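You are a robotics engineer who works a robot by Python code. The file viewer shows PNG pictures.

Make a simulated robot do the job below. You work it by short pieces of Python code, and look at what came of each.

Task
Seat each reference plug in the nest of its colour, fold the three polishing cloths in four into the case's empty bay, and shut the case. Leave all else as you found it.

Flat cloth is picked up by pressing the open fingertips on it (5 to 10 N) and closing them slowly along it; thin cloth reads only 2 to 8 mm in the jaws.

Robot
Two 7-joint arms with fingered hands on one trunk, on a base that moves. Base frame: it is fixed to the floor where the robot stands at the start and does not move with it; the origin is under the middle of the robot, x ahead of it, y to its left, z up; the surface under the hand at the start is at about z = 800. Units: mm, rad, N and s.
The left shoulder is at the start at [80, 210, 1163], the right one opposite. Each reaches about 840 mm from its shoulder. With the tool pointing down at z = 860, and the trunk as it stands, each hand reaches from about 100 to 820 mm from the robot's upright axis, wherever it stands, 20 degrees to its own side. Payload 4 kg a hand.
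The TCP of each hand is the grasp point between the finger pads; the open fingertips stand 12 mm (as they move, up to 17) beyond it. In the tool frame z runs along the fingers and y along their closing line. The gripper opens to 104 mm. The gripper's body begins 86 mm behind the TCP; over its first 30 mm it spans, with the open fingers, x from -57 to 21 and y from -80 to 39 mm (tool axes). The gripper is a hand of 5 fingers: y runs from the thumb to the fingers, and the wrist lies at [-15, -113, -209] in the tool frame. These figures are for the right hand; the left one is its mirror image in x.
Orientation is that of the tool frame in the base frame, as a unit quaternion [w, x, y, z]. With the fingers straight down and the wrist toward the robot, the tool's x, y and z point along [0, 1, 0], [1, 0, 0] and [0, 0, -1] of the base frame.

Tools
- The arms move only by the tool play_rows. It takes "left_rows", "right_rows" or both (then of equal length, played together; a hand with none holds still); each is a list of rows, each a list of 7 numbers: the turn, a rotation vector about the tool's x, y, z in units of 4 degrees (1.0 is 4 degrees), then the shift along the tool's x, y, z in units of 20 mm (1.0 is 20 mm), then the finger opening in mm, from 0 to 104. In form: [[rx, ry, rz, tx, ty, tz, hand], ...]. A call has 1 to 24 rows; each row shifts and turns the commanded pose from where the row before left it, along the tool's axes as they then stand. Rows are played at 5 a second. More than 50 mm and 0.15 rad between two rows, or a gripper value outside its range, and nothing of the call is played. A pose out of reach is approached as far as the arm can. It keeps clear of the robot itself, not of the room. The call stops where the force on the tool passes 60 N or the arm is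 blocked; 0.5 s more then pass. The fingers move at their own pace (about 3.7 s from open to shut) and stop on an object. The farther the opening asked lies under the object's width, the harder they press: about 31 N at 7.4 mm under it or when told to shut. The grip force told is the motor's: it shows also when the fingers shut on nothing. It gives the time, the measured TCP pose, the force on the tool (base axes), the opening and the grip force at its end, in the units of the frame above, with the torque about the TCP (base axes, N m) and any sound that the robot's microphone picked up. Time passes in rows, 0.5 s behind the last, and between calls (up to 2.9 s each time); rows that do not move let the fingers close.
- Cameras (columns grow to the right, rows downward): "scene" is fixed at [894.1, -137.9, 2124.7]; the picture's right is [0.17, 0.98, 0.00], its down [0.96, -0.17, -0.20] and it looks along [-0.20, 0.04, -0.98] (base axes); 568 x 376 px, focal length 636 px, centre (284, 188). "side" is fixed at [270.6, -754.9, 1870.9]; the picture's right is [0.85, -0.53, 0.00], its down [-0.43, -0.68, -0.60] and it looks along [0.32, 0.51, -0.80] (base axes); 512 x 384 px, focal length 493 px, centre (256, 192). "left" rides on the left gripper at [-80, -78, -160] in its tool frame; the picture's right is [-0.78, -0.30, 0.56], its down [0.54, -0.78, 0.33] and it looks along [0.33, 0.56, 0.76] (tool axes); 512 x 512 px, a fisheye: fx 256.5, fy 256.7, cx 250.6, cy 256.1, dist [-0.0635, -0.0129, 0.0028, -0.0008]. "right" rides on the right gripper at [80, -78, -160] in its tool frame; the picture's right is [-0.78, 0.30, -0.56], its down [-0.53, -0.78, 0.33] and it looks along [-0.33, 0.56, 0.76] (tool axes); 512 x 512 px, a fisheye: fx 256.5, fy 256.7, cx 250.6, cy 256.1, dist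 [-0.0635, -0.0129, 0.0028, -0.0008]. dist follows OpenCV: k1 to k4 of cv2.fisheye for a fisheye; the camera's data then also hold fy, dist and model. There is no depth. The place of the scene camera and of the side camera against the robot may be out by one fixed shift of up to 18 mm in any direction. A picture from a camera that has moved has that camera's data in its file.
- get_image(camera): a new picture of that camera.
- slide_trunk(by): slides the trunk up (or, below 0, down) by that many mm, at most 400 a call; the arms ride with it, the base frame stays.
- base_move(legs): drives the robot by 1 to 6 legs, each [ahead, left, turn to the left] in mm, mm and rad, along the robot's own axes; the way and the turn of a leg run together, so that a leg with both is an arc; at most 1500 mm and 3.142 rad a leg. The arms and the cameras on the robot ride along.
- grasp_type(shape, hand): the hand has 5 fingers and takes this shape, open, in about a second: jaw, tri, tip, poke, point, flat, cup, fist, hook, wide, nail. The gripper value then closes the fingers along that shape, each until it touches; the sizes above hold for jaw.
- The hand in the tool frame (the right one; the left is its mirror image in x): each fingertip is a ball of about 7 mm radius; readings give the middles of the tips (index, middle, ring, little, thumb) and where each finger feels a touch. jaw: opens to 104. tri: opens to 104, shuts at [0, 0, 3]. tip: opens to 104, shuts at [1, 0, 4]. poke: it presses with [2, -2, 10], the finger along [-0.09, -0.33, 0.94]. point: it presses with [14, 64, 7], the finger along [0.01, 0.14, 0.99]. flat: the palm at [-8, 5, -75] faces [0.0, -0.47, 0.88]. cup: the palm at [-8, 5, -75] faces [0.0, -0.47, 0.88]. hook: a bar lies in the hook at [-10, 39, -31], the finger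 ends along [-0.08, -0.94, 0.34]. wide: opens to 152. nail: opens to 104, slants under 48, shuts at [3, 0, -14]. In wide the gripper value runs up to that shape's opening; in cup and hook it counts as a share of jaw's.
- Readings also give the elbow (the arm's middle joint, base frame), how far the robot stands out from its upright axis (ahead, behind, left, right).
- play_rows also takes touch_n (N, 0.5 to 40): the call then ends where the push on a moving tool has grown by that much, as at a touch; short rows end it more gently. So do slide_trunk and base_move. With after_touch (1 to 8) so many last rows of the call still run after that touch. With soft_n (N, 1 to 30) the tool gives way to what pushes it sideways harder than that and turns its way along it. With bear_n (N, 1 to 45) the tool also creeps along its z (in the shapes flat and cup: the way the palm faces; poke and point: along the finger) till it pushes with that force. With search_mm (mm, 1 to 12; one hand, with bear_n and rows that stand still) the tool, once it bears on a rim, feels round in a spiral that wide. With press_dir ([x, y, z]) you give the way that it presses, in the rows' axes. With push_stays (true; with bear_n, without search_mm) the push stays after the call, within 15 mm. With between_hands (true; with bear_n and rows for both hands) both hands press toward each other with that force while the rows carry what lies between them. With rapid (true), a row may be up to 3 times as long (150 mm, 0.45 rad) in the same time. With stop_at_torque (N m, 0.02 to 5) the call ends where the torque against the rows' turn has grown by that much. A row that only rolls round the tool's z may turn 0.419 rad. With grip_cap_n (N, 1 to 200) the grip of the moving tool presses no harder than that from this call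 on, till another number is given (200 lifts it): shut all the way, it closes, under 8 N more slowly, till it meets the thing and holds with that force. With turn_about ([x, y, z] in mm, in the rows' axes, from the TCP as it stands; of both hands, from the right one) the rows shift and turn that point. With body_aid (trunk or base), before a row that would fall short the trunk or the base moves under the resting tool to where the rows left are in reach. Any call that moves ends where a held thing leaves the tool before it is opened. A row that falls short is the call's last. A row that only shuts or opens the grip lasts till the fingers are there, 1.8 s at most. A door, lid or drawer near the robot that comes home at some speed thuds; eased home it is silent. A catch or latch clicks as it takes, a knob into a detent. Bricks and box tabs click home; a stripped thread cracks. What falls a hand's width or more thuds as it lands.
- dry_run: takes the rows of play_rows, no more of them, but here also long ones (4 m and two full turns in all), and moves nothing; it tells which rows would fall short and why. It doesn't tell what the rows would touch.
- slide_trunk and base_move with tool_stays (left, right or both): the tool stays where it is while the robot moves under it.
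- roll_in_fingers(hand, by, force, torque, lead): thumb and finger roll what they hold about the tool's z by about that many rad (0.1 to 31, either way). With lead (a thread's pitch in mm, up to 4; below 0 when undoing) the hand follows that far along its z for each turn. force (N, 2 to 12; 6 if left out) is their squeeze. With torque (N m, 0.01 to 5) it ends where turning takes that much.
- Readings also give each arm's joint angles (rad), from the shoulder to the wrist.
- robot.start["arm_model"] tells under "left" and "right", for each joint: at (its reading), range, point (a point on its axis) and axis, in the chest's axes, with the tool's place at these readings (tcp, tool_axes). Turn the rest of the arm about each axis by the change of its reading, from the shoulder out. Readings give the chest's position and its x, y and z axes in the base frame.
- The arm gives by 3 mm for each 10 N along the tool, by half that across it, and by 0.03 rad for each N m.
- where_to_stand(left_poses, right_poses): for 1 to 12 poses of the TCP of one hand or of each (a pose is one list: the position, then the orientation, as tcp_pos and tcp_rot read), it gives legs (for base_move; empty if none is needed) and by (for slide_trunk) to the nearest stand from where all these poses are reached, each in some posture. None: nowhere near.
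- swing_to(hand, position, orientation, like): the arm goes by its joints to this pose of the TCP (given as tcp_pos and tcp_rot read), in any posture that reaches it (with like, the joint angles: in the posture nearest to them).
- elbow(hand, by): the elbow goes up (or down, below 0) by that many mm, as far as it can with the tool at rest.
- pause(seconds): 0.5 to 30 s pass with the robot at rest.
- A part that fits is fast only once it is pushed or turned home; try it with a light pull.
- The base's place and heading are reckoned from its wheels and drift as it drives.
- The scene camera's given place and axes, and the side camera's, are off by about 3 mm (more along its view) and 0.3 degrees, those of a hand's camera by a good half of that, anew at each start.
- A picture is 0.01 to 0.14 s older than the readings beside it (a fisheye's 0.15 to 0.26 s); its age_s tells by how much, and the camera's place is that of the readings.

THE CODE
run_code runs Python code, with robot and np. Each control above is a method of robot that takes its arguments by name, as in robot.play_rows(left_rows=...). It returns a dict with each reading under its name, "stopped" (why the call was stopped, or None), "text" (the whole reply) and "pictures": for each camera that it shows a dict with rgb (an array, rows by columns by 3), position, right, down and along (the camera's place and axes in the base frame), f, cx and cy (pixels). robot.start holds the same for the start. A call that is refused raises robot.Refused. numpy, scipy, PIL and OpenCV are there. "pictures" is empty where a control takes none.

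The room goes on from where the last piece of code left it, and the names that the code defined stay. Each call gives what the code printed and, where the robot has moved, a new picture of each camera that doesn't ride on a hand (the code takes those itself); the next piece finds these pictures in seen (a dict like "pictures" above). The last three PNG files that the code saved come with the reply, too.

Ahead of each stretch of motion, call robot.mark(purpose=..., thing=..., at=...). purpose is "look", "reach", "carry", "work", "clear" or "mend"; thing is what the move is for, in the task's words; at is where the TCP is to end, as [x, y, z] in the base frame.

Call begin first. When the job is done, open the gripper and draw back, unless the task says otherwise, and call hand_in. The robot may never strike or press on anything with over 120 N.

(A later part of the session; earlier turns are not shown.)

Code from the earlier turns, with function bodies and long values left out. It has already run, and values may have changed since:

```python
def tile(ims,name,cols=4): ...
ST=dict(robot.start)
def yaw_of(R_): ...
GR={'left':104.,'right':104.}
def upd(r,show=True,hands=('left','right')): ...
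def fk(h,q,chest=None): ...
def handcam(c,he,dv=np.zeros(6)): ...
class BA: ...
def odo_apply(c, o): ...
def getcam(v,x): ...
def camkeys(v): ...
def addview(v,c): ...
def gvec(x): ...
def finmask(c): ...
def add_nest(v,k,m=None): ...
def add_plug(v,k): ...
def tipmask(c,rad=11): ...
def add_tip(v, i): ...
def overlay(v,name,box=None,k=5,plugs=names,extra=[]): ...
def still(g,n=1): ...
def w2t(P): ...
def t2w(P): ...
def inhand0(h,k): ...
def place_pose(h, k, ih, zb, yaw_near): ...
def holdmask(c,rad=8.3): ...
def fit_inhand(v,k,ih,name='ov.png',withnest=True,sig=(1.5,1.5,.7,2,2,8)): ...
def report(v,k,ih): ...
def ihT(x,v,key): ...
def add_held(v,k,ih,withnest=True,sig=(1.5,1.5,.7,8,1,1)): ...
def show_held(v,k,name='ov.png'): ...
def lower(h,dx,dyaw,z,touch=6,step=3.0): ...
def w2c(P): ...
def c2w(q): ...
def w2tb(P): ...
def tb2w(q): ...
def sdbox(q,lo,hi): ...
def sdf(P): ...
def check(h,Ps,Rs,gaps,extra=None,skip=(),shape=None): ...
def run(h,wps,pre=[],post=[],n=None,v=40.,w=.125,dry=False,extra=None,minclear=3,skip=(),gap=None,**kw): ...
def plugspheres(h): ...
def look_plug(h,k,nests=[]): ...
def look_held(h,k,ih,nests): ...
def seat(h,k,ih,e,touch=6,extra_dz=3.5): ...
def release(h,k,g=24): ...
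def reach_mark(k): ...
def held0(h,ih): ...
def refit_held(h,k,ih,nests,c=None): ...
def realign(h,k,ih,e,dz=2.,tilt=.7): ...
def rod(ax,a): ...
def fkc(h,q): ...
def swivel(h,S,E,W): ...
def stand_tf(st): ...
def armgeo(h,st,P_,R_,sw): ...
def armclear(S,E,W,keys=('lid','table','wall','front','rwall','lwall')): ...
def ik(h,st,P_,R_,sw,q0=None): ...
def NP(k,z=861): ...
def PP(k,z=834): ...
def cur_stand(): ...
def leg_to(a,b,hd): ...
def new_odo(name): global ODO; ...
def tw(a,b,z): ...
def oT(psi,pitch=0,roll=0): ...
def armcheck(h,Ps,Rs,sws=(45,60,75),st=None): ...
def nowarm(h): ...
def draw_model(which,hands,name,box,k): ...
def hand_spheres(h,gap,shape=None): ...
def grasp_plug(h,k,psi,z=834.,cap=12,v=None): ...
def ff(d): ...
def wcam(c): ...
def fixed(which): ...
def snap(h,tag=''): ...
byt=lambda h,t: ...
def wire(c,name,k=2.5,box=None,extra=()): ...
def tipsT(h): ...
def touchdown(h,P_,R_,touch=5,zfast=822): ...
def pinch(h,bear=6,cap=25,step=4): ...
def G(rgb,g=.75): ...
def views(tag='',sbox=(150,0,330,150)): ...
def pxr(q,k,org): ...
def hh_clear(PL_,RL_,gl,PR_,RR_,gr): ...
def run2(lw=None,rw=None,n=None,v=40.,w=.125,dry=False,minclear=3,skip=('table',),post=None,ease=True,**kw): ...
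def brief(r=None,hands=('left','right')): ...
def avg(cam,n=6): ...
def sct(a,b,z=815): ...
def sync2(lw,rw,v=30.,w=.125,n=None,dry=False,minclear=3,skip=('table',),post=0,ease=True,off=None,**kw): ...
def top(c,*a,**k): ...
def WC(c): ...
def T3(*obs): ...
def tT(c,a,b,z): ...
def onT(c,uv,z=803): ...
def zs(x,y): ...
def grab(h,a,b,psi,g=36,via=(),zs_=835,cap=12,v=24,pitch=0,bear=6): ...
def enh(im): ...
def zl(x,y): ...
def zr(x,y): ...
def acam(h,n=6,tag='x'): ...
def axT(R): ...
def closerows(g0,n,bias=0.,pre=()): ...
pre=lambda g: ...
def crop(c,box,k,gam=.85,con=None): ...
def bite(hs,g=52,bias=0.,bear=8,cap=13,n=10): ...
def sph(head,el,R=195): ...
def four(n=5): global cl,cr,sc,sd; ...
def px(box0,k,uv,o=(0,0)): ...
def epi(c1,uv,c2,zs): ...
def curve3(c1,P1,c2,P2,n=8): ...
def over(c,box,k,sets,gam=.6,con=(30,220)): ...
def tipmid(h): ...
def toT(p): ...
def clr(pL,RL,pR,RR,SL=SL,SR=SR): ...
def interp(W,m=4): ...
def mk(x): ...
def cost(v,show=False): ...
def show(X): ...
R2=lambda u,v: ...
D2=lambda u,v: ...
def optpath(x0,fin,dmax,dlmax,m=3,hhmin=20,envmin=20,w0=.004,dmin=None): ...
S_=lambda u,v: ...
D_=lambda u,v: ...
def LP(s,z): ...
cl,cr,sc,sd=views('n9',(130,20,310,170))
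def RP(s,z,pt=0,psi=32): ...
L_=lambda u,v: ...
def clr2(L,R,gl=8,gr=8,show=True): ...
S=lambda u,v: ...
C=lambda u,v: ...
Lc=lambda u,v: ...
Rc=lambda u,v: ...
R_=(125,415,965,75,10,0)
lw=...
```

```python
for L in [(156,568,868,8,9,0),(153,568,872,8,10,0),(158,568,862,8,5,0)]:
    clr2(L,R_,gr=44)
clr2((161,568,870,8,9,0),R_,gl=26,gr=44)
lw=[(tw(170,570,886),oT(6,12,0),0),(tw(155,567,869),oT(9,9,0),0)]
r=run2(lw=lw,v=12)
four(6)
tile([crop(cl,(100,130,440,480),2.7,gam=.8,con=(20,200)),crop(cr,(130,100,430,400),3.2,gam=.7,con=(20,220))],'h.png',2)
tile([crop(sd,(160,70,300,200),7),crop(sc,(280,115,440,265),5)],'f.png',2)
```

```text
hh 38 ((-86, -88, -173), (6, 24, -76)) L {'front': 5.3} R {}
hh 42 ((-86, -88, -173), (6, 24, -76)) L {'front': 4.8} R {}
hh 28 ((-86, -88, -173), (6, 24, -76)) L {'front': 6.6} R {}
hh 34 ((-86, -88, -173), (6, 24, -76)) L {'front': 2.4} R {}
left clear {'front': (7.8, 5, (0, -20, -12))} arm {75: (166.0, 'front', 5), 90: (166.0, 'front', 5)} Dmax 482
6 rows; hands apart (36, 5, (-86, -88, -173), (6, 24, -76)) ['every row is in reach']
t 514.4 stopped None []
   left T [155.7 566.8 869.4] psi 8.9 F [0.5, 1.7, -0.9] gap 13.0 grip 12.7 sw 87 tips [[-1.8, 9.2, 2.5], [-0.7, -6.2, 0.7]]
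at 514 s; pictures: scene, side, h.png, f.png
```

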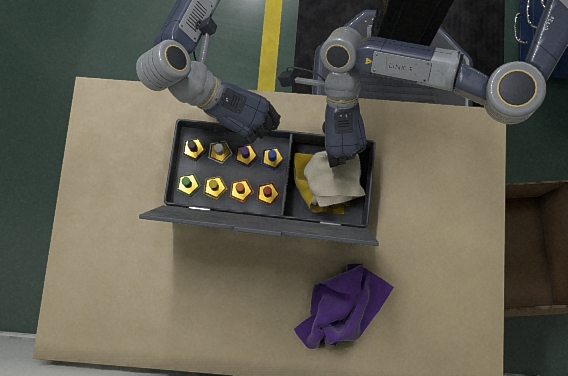

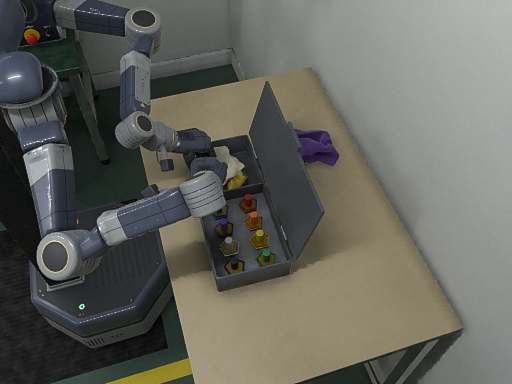

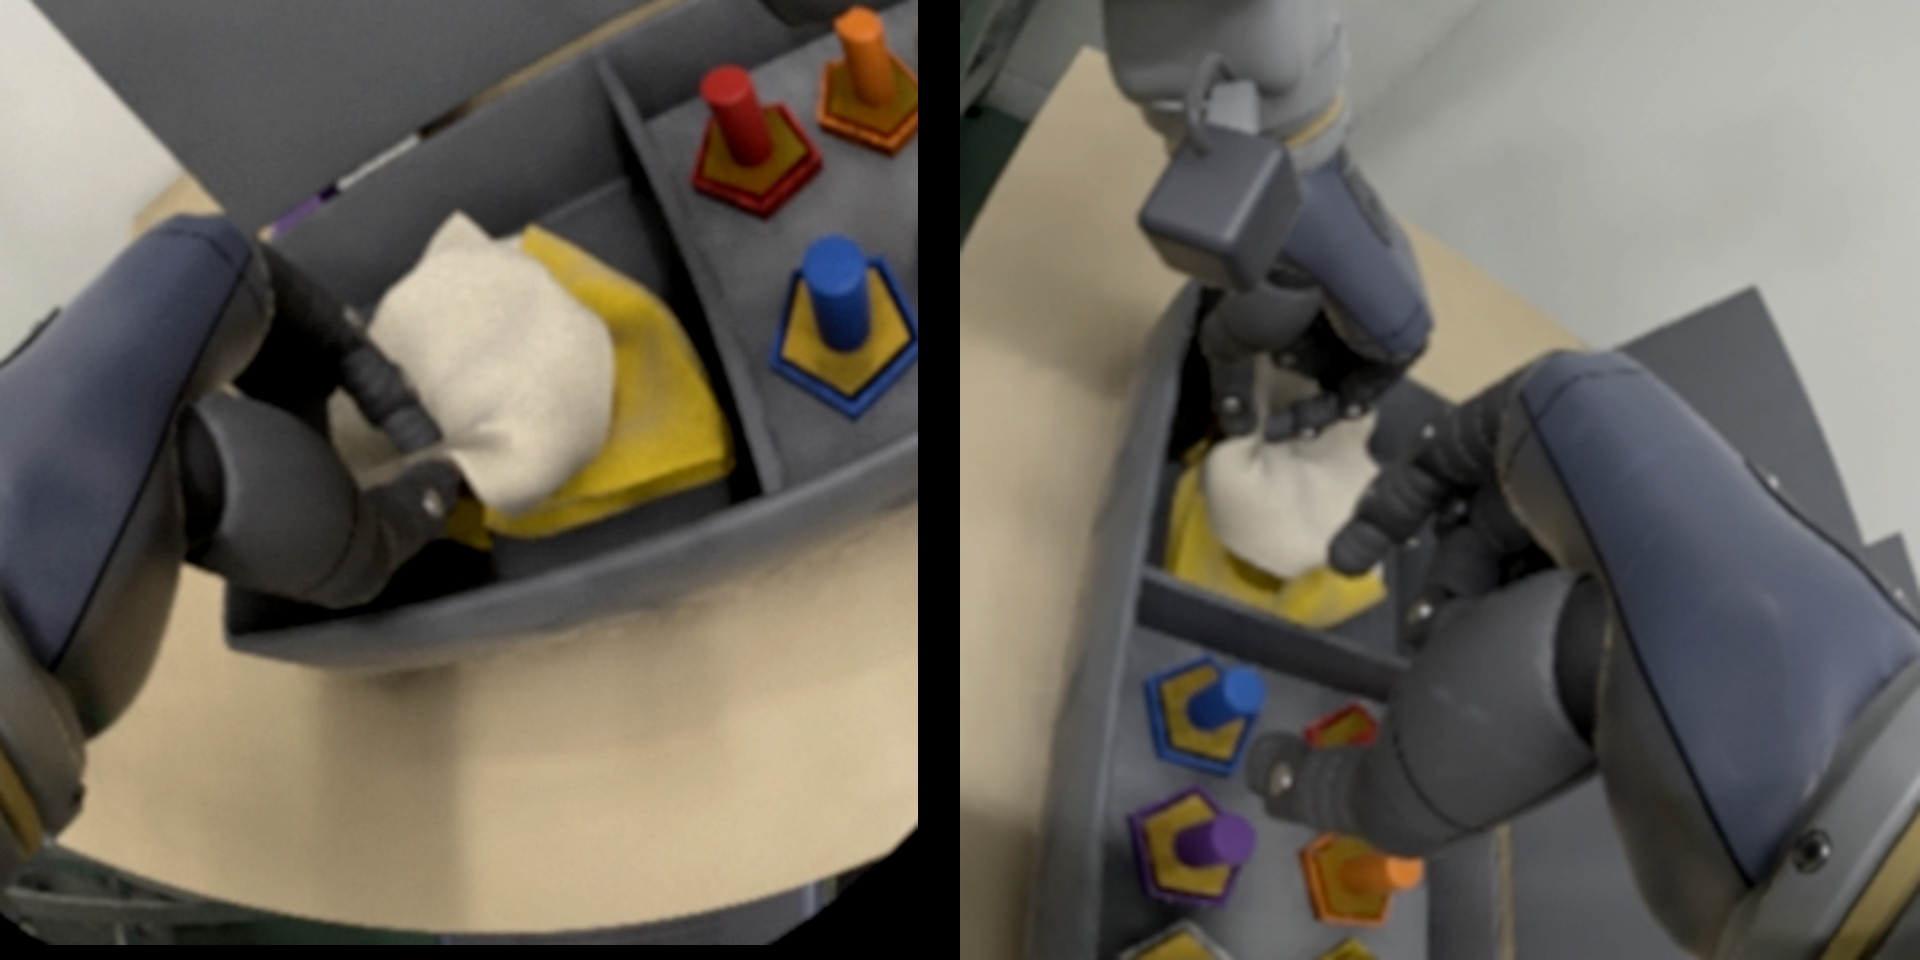

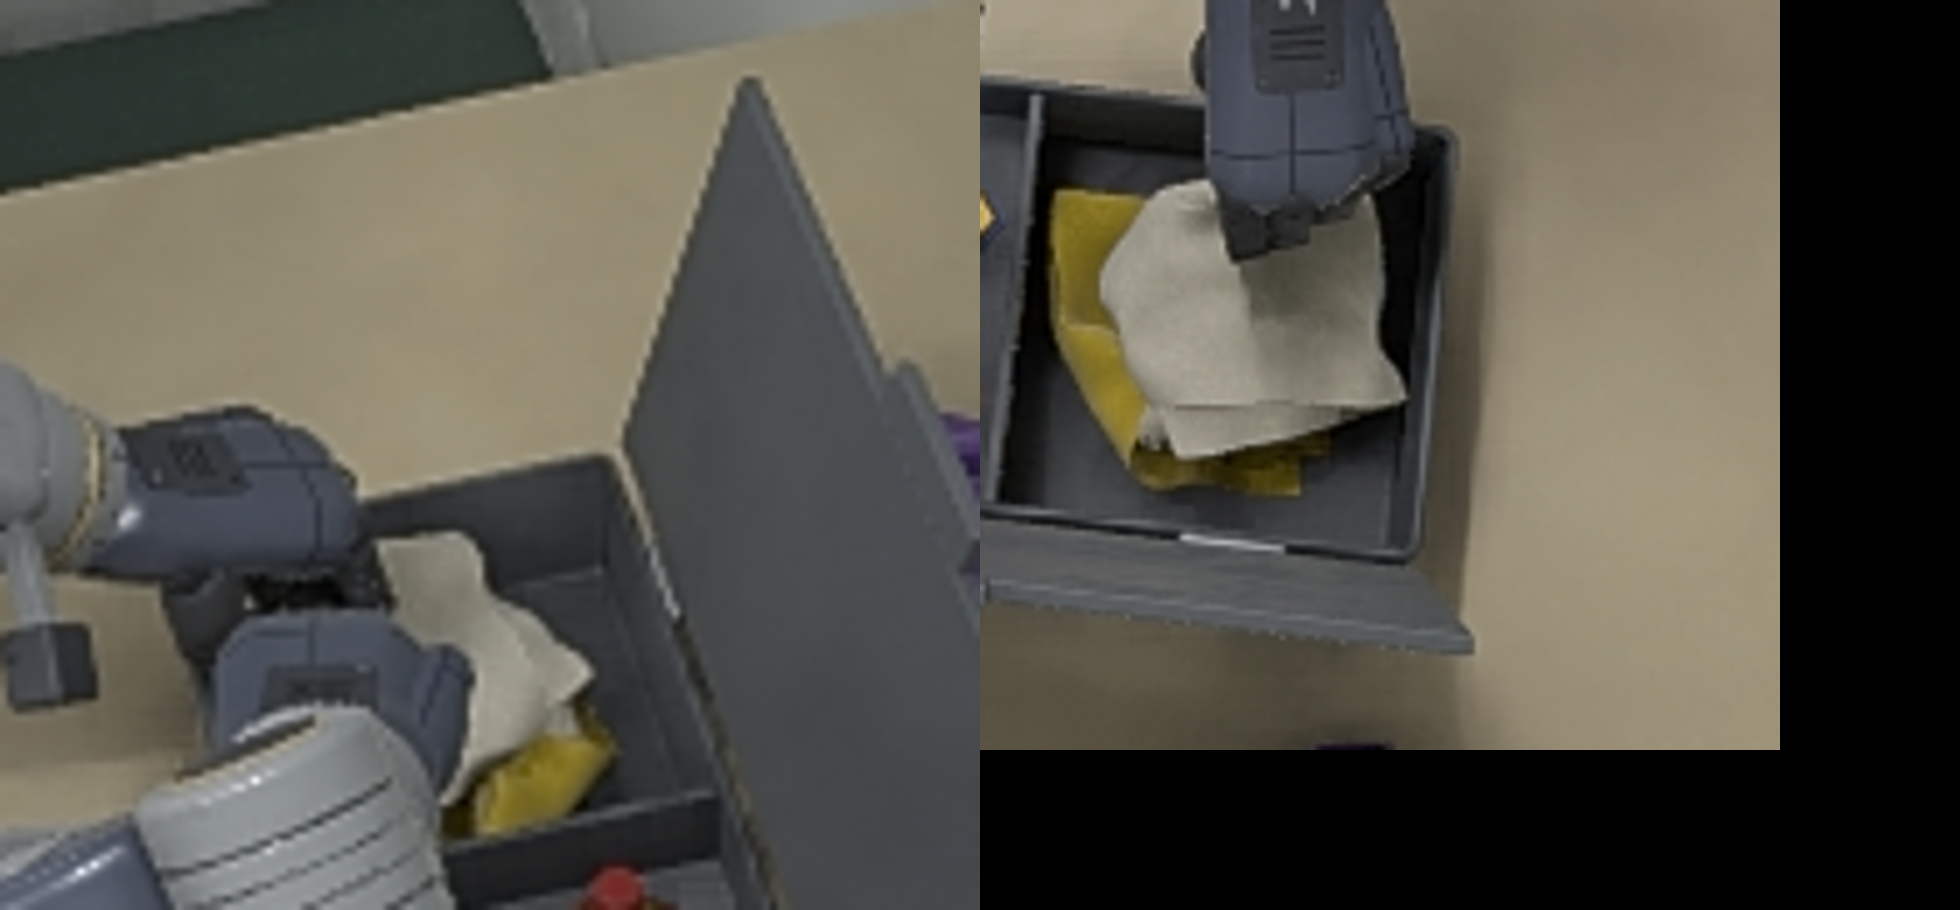

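```python
robot.mark(purpose='clear',thing='white cloth',at=[float(x) for x in tw(205,705,955)])
r=robot.play_rows(left_rows=[[0,0,0,0,.22,0,20],[0,0,0,0,.22,0,30],[0,0,0,0,0,0,30]]); GR['left']=30; upd(r,False); brief(r,['left'])
lw=[(tw(162,567,895),oT(8,8,0),30),(tw(165,595,935),oT(0,6,-3),36),(tw(205,705,955),oT(-20,5,-8),52)]
r=run2(lw=lw,v=26,minclear=1)
four(8)
tile([crop(cl,(220,130,500,430),3.2,gam=.8,con=(20,200)),crop(cr,(160,160,340,340),5,gam=.7,con=(20,220))],'h.png',2)
tile([crop(sd,(175,120,275,200),9),crop(sc,(280,125,390,235),8)],'f.png',2)
```

```text
t 515.5 stopped None []
   left T [163.4 568.3 870.9] psi 8.9 F [-1.8, 0.3, -1.4] gap 28.4 grip 0.1 sw 87 tips [[-0.1, 21.8, 4.0], [-0.2, -22.6, 3.5]]
left clear {'front': (10.2, 0, (0, -34, -12))} arm {72: (173.0, 'front', 0), 87: (173.0, 'front', 0)} Dmax 481
10 rows; hands apart (29, 0, (-86, -88, -173), (6, 24, -76)) ['every row is in reach']
t 518.1 stopped None []
   left T [205.4 705.7 955.3] psi -19.9 F [-1.2, -2.1, -0.9] gap 49.7 grip 0.0 sw 84 tips [[0.6, 32.0, 3.7], [0.6, -34.3, 2.7]]
at 518 s; pictures: scene, side, h.png, f.png
```

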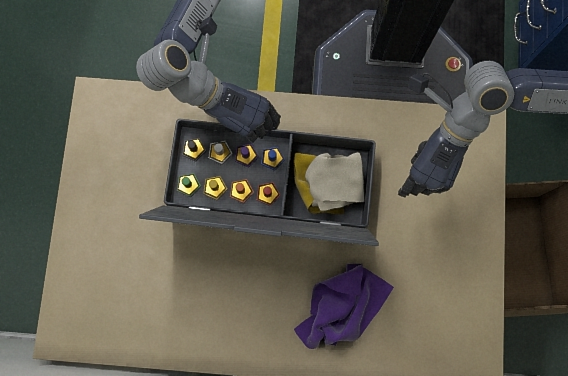

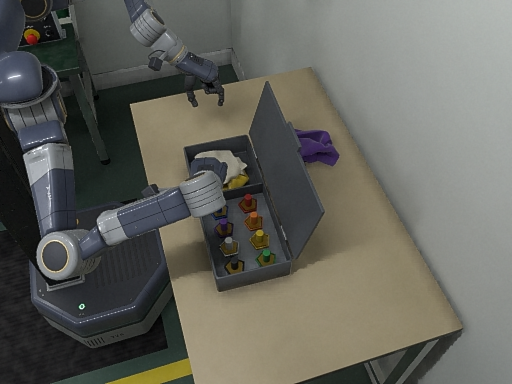

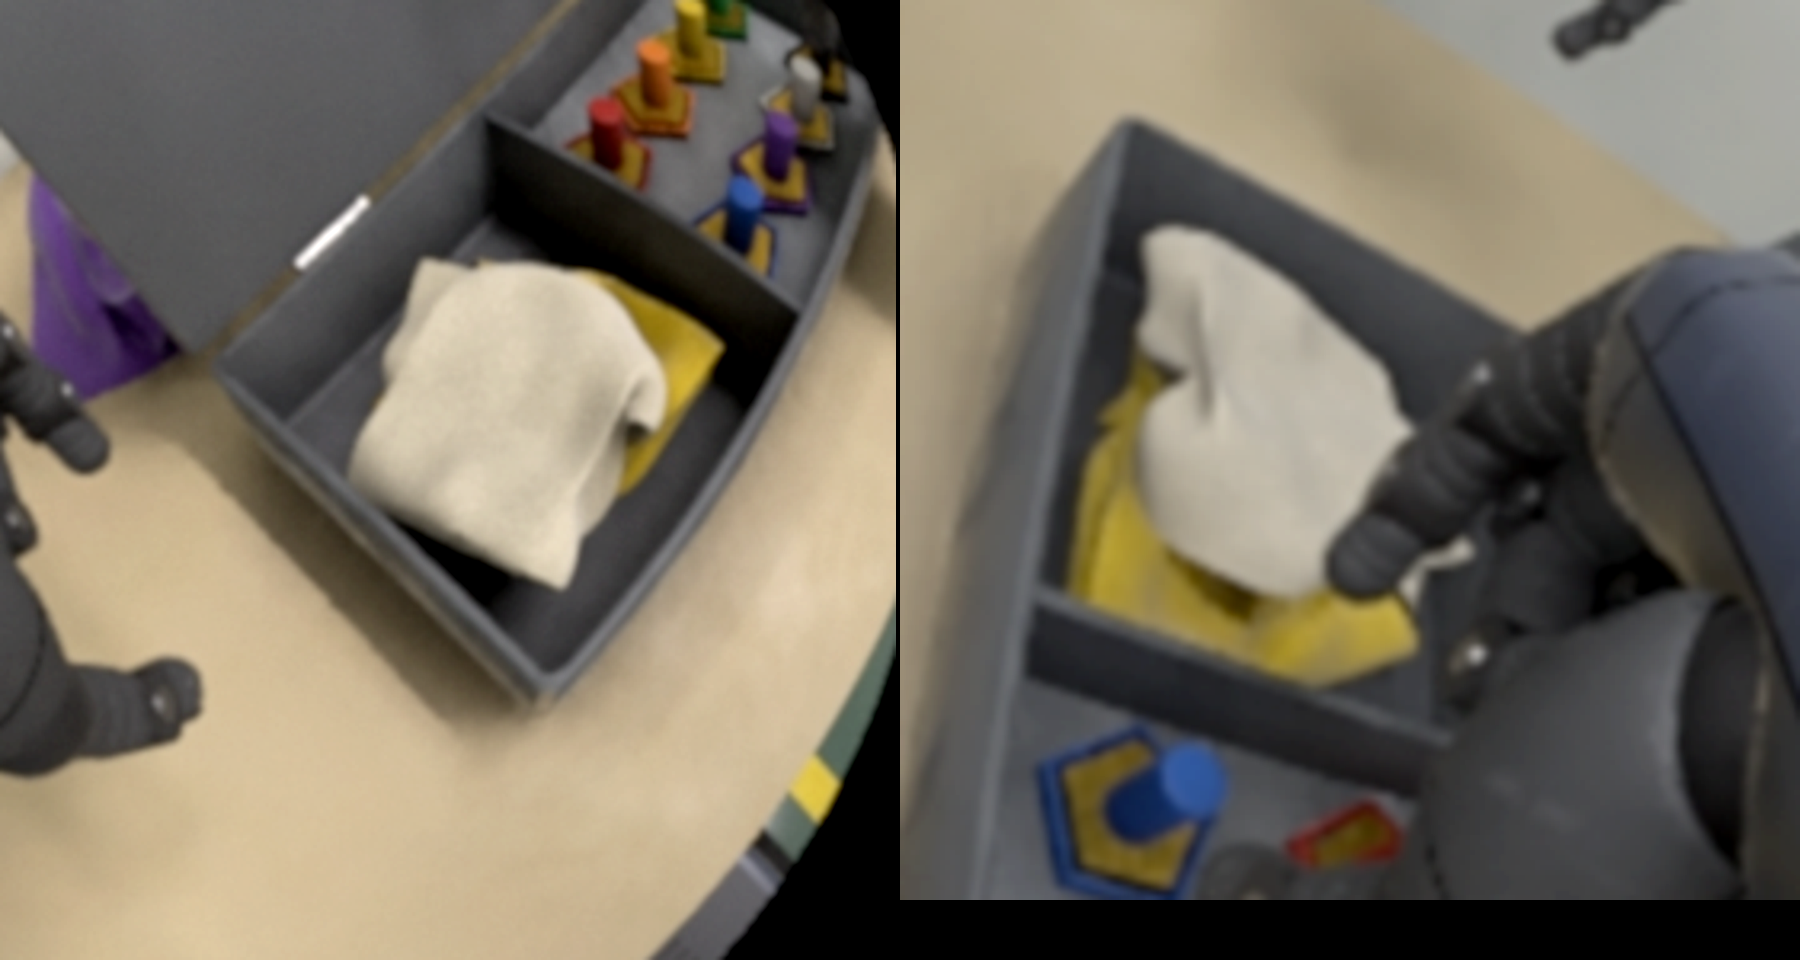

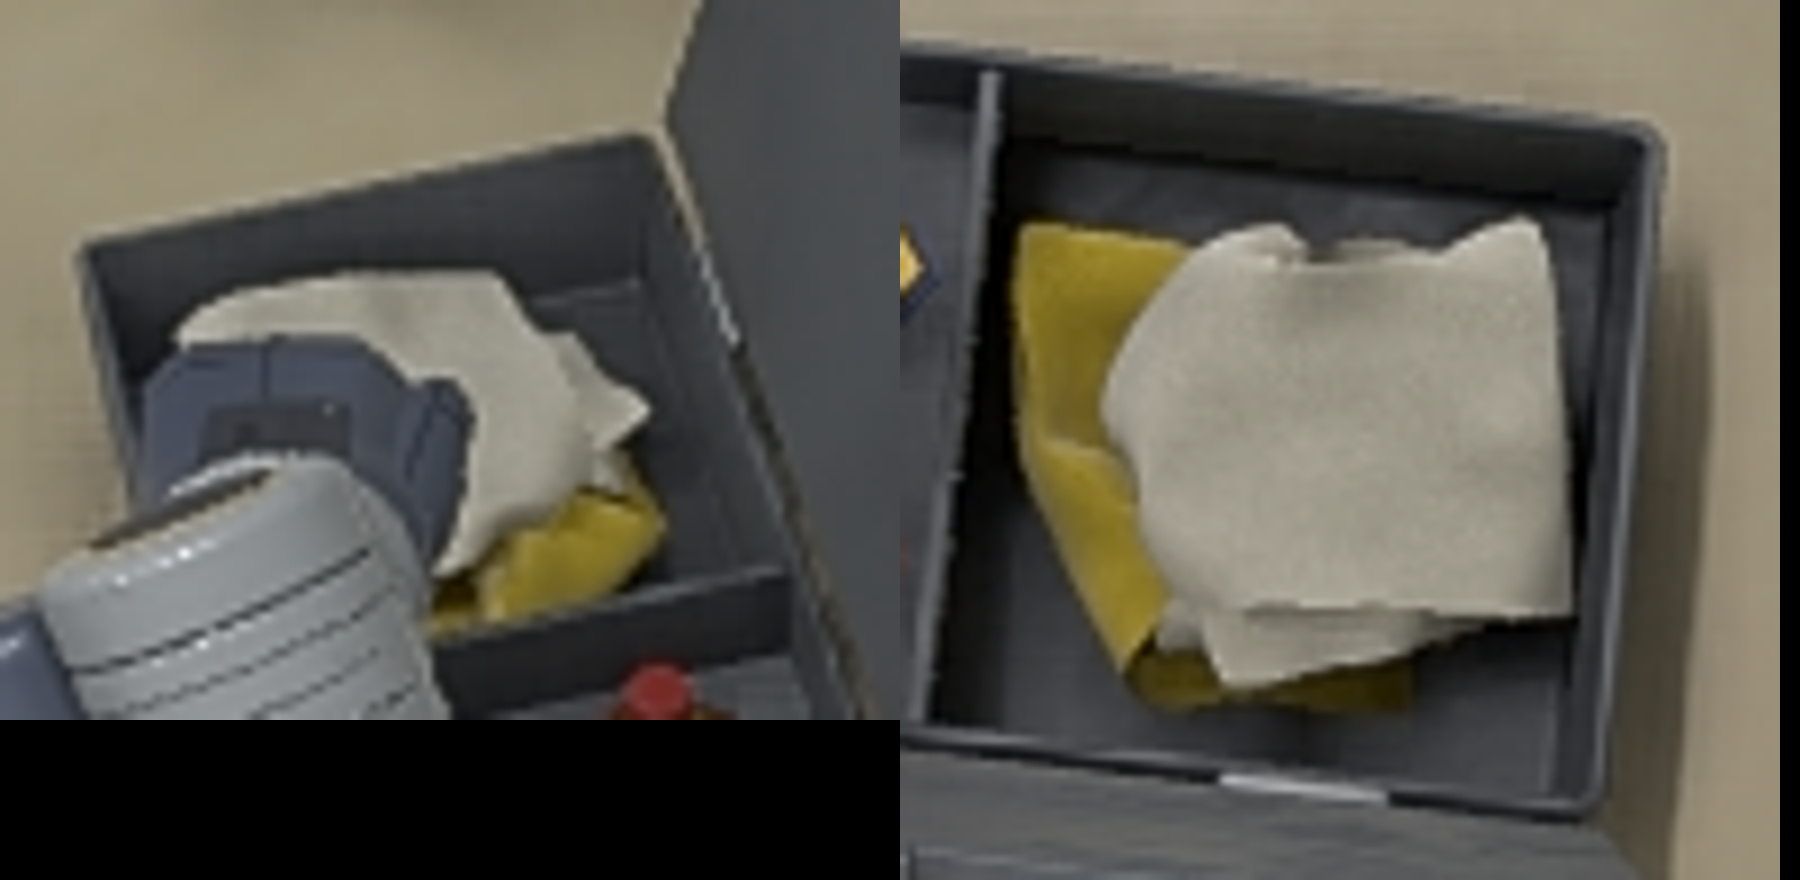

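```python
S=lambda u,v:px((175,120),9,(u,v)); C=lambda u,v:px((280,125),8,(u,v),(900,0)); Lc=lambda u,v:px((220,130),3.2,(u,v)); Rc=lambda u,v:px((160,160),5,(u,v),(900,0))
print('fold spine end',T3((sd,S(175,335)),(cl,Lc(567,586)),(cr,Rc(1160,230)),(sc,C(1525,217))))
print('far spine corner',T3((sd,S(497,272)),(cl,Lc(352,465)),(sc,C(1570,612))))
print('W3',T3((sd,S(652,408)),(cl,Lc(422,260)),(sc,C(1230,688))))
print('hem lobe',T3((sd,S(437,572)),(sc,C(1103,405))))
print('pinch spot',T3((cl,Lc(632,378)),(cr,Rc(1218,415)),(sc,C(1275,262))))
print('yellow corner',T3((cl,Lc(723,347)),(sc,C(1020,227))),T3((sd,S(665,522)),(sc,C(1125,668)),(cr,Rc(1417,645))))
print('top hem',T3((sd,S(565,385)),(sc,C(1330,608))))
ims=[top(c,100,300,460,670,z=z,k=3,grid=50) for z in(840,860) for c in (sc,cl,cr)]
tile(ims,'t.png',3)
```

```text
fold spine end (array([138.5, 619.9, 857.2]), array([ 0.2, -0.5, -0.3, -0.5, -0.8,  0.2,  0.4, -0.4]))
far spine corner (array([237.5, 633.6, 836.5]), array([-1.2, -0.4, -1. ,  0.5, -2.2,  0. ]))
W3 (array([266.1, 551.3, 853.6]), array([ 0.1, -0.2, -0.1,  0.1, -0.2, -0.1]))
hem lobe (array([192.4, 515.9, 845. ]), array([ 1. ,  0.3,  0.4, -0.7]))
pinch spot (array([160.5, 552.4, 867.8]), array([ 0.3,  0.8,  0.7, -0.6, -1.7,  0.6]))
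yellow corner (array([143.7, 490.7, 825.9]), array([ 0.1, -0. ,  0.1,  0.1])) (array([259.6, 526. , 830.2]), array([-0.8,  0.3,  0.1,  0.3,  0.3,  0.1]))
top hem (array([243.6, 575.6, 845.1]), array([-0.9, -0.2, -0.3,  0.6]))
at 518 s; pictures: t.png
```

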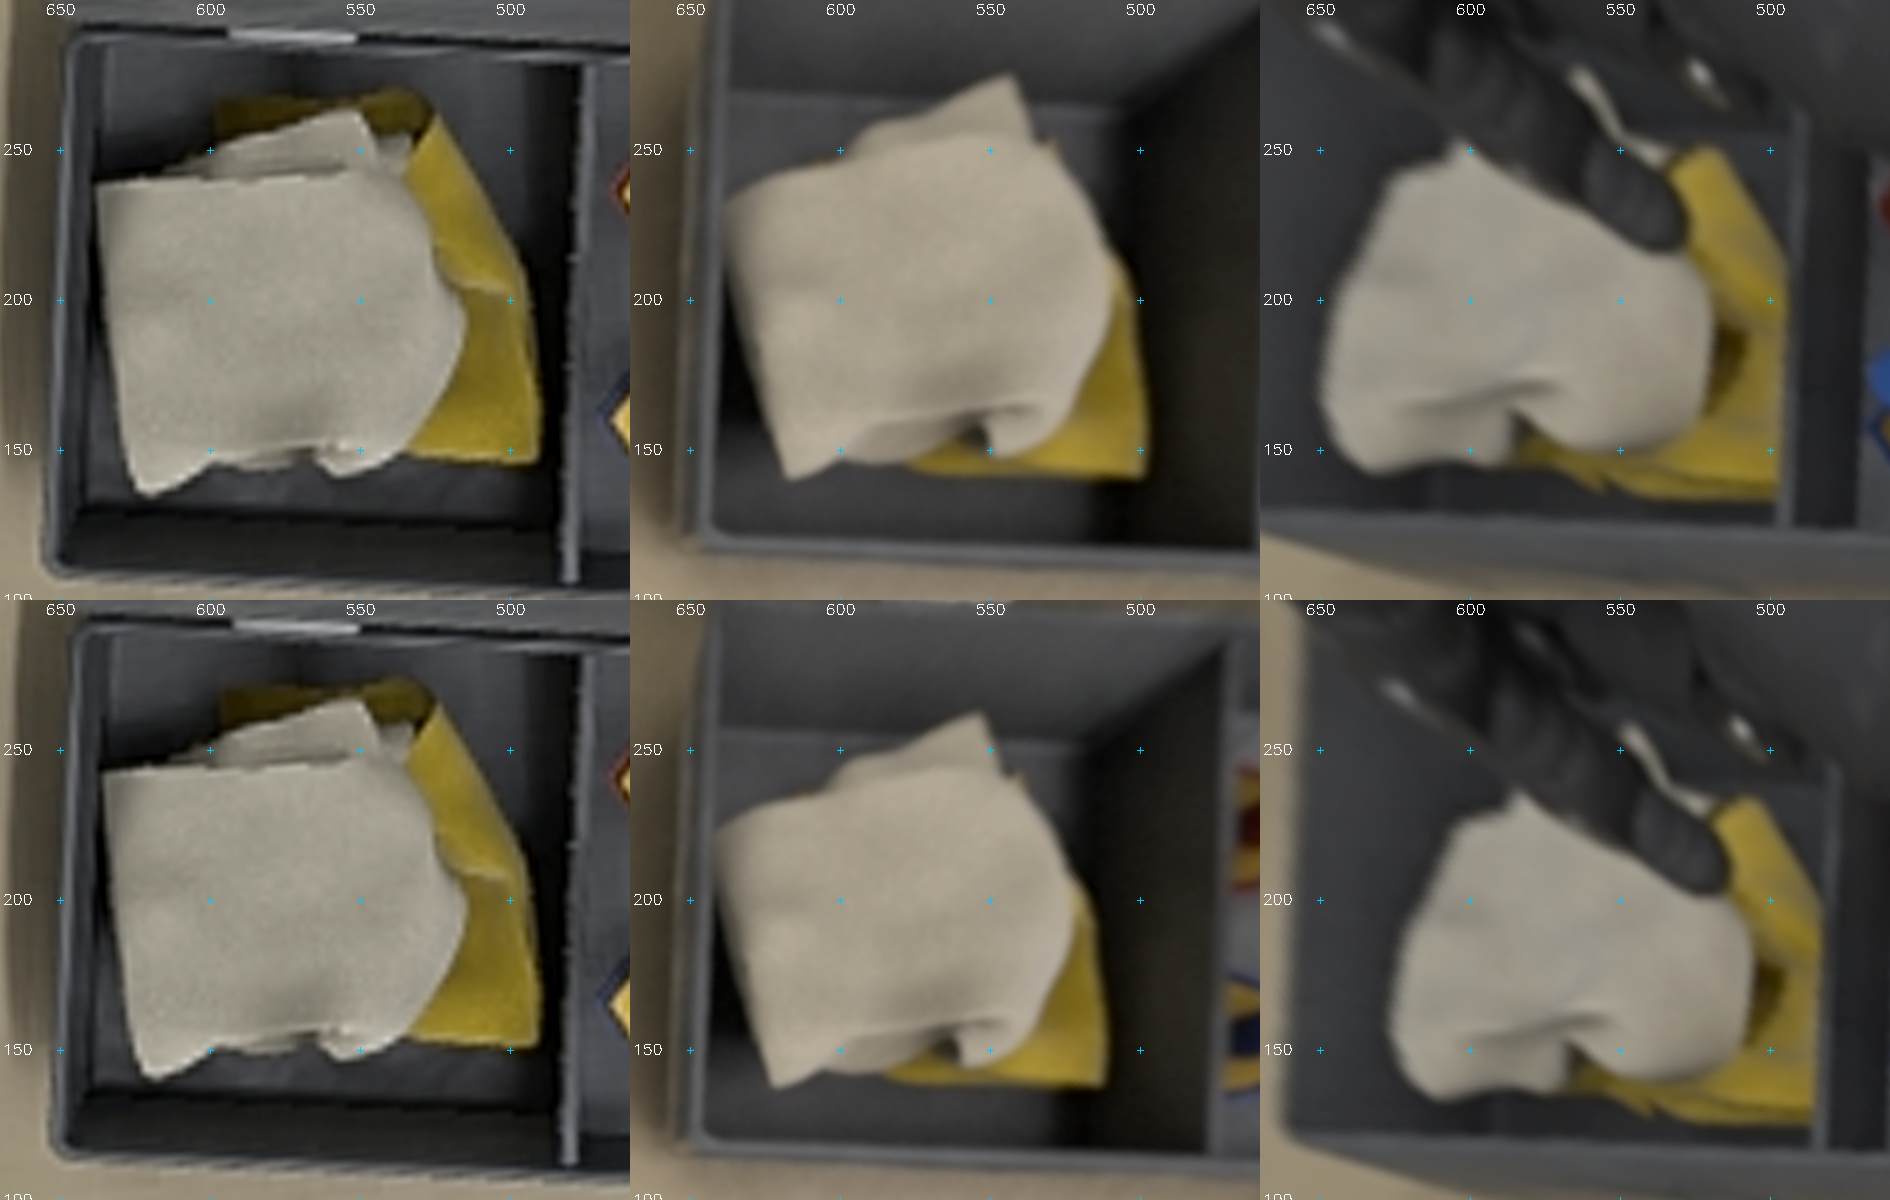

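```python
four(14)
tile([crop(cl,(315,195,455,335),6.5,gam=.45,con=(40,240)),crop(cr,(185,195,285,305),8.5,gam=.5,con=(40,240))],'h.png',2)
tile([crop(sd,(188,140,255,195),14,gam=.6,con=(40,240)),crop(sc,(290,143,375,222),11,gam=.5,con=(30,240))],'f.png',2)
print(w2tb(WC(cl)['position']),w2tb(WC(cr)['position']),w2tb(WC(sc)['position']),w2tb(WC(sd)['position']))
```

```text
[ 100.92  683.13 1115.01] [  22.14  337.05 1111.58] [ 487.45  494.67 2114.81] [  30.05 -257.7  1862.22]
at 518 s; pictures: h.png, f.png
```

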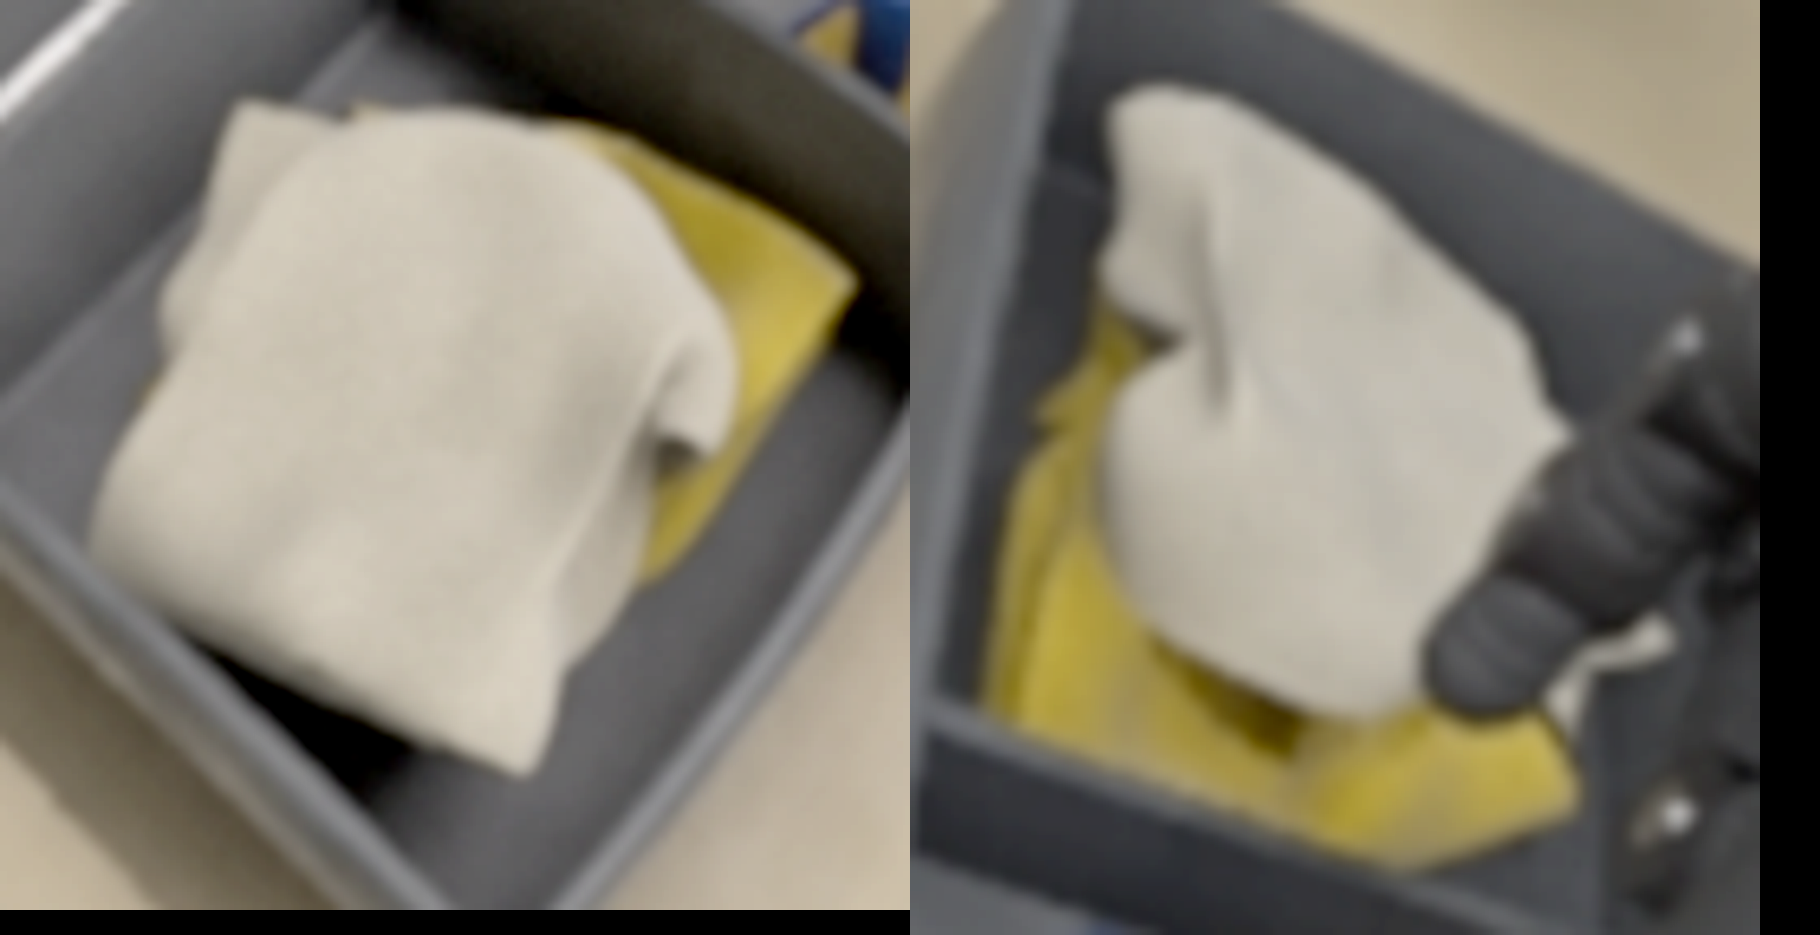

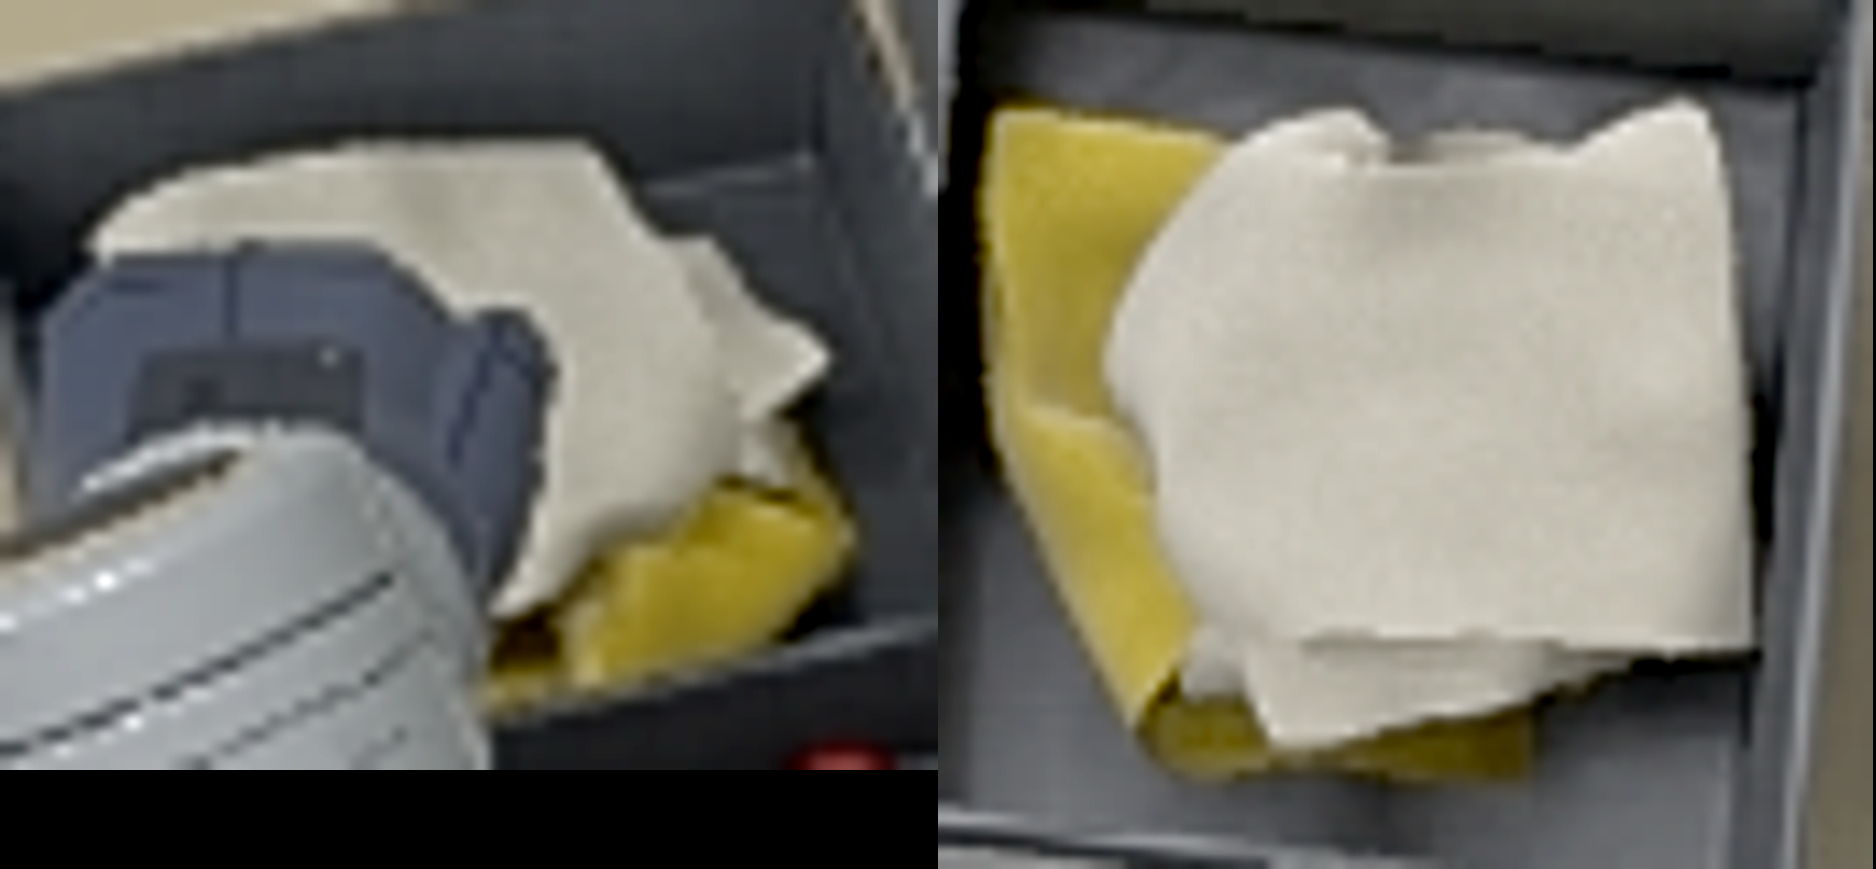

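```python
clr2((205,706,955,-20,5,-8),(190,576,830,90,0,0),gl=52,gr=46)
robot.mark(purpose='work',thing='pat the folded white cloth flat in the bay',at=[float(x) for x in tw(192,576,832)])
rw=[(tw(152,520,930),oT(85,5),46),(tw(170,572,893),oT(90,0),46),(tw(172,576,880),oT(90,0),46)]
r=run2(rw=rw,v=34)
rw=[(tw(174,576,868),oT(90,0),46),(tw(183,576,848),oT(90,0),46),(tw(190,576,834),oT(90,0),46),(tw(191,576,826),oT(90,0),46)]
r=run2(rw=rw,v=5,ease=False,touch_n=7,minclear=1)
four(8)
tile([crop(cl,(220,130,500,430),3.2,gam=.8,con=(20,200)),crop(cr,(130,150,400,420),3.4,gam=.7,con=(20,220))],'h.png',2)
```

```text
hh 80 ((-3, 33, 4), (-42, 24, -76)) L {} R {'lwall': 11.5, 'div': 28.7}
right clear {'lwall': (25.8, 7, (3, 40, -10))} arm {36: (106.0, 'table', 7), 51: (109.0, 'lid', 7)} Dmax 403
8 rows; hands apart (71, 7, (-3, 31, 4), (-42, 24, -76)) ['every row is in reach']
t 520.1 stopped None []
   right T [172.2 576.4 879.8] psi 89.7 F [-0.7, -0.7, 1.1] gap 45.4 grip 0.1 sw 55 tips [[-0.3, 29.8, 3.9], [0.0, -30.7, 2.5]]
right clear {'lwall': (11.5, 11, (3, 46, -28)), 'div': (28.4, 11, (0, -56, -55))} arm {40: (76.0, 'lid', 11), 55: (76.0, 'lid', 11)} Dmax 420
12 rows; hands apart (70, 0, (-3, 31, 4), (-42, 24, -76)) ['every row is in reach']
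t 523.0 stopped None []
   right T [191.  575.4 826.6] psi 89.8 F [-0.5, -0.2, 2.5] gap 45.7 grip 0.1 sw 56 tips [[-0.3, 29.8, 3.9], [-0.4, -30.1, 2.3]]
at 523 s; pictures: scene, side, h.png
```

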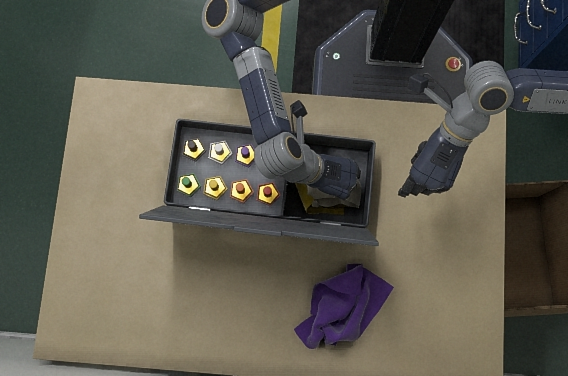

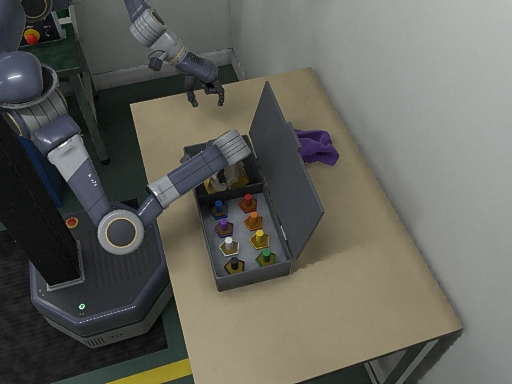

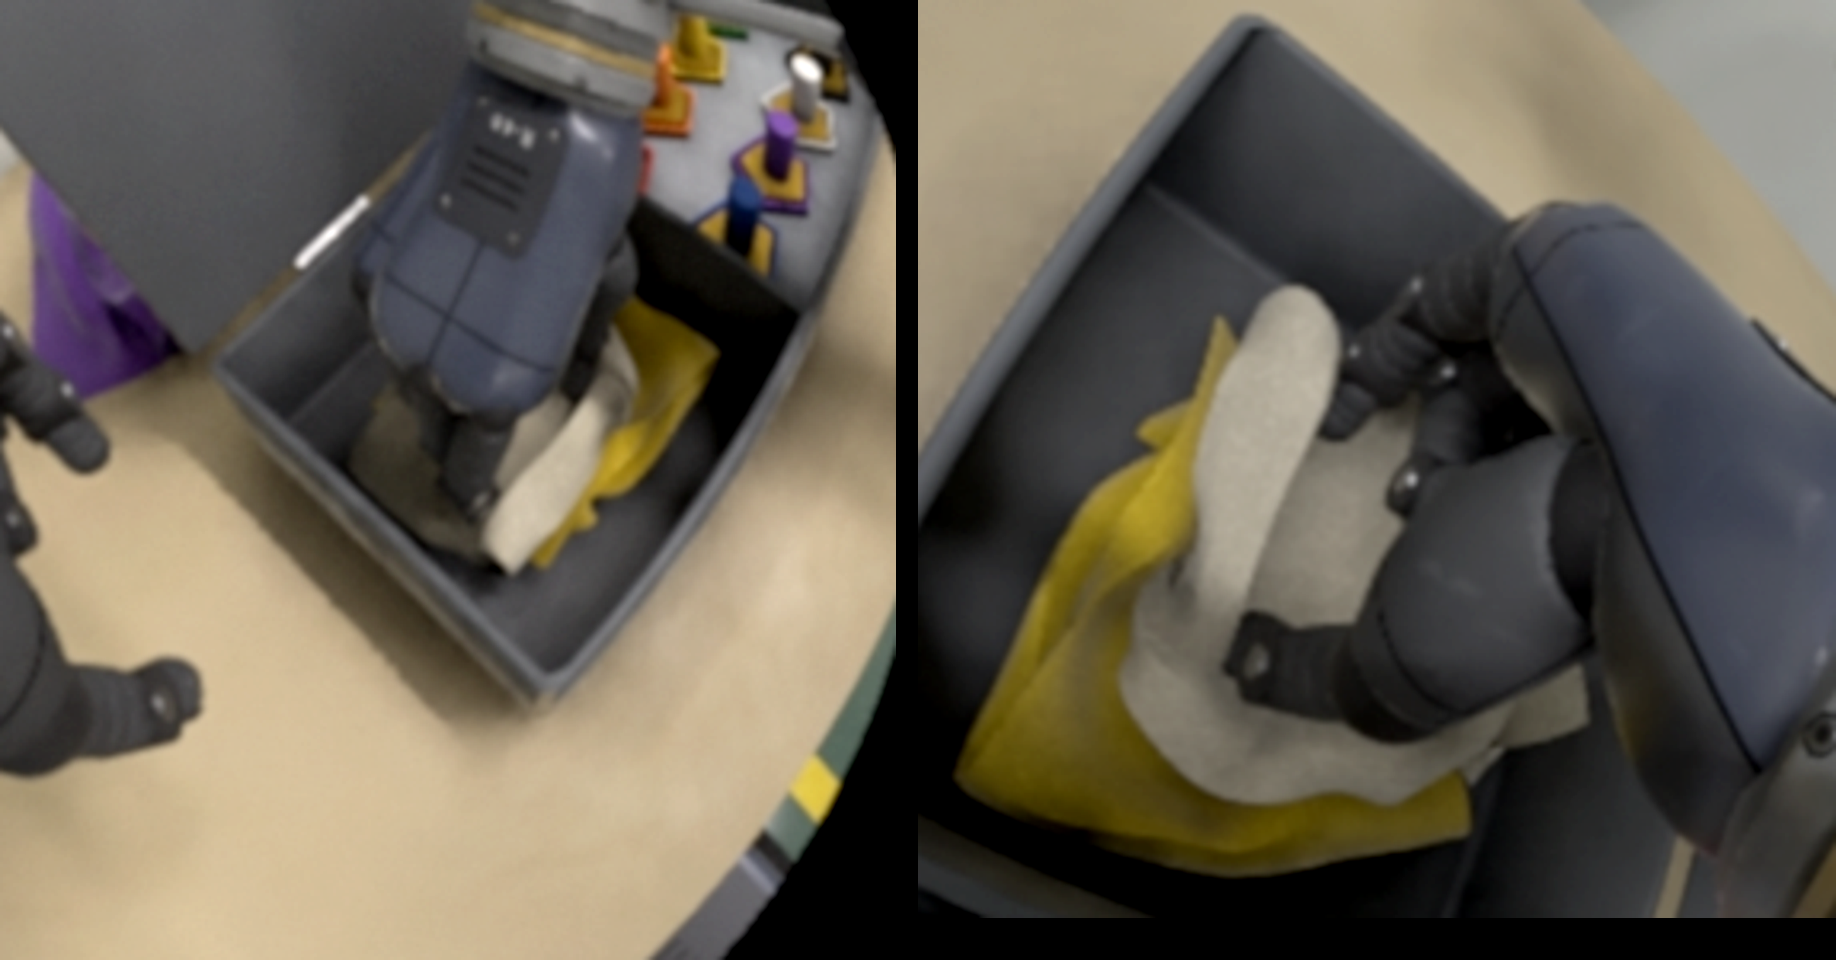

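```python
rw=[(tw(191,576,850),oT(90,0),46),(tw(182,576,892),oT(90,0),46)]
r=run2(rw=rw,v=20,minclear=1)
four(8)
tile([crop(cl,(280,170,480,370),4.5,gam=.6,con=(30,230)),crop(cr,(130,170,380,420),3.6,gam=.6,con=(30,230))],'h.png',2)
tile([crop(sd,(175,120,275,200),9),crop(sc,(280,125,390,235),8)],'f.png',2)
```

```text
right clear {'lwall': (11.9, 0, (3, 46, -28)), 'div': (28.3, 0, (0, -56, -30))} arm {41: (78.0, 'lid', 0), 56: (78.0, 'lid', 0)} Dmax 417
6 rows; hands apart (68, 4, (-3, 41, -10), (-42, 24, -76)) ['every row is in reach']
t 524.4 stopped None []
   right T [182.  576.2 891.5] psi 90.3 F [0.3, -0.6, 0.2] gap 47.2 grip 0.0 sw 56 tips [[-0.3, 29.8, 3.9], [0.1, -30.8, 2.6]]
at 524 s; pictures: scene, side, h.png, f.png
```

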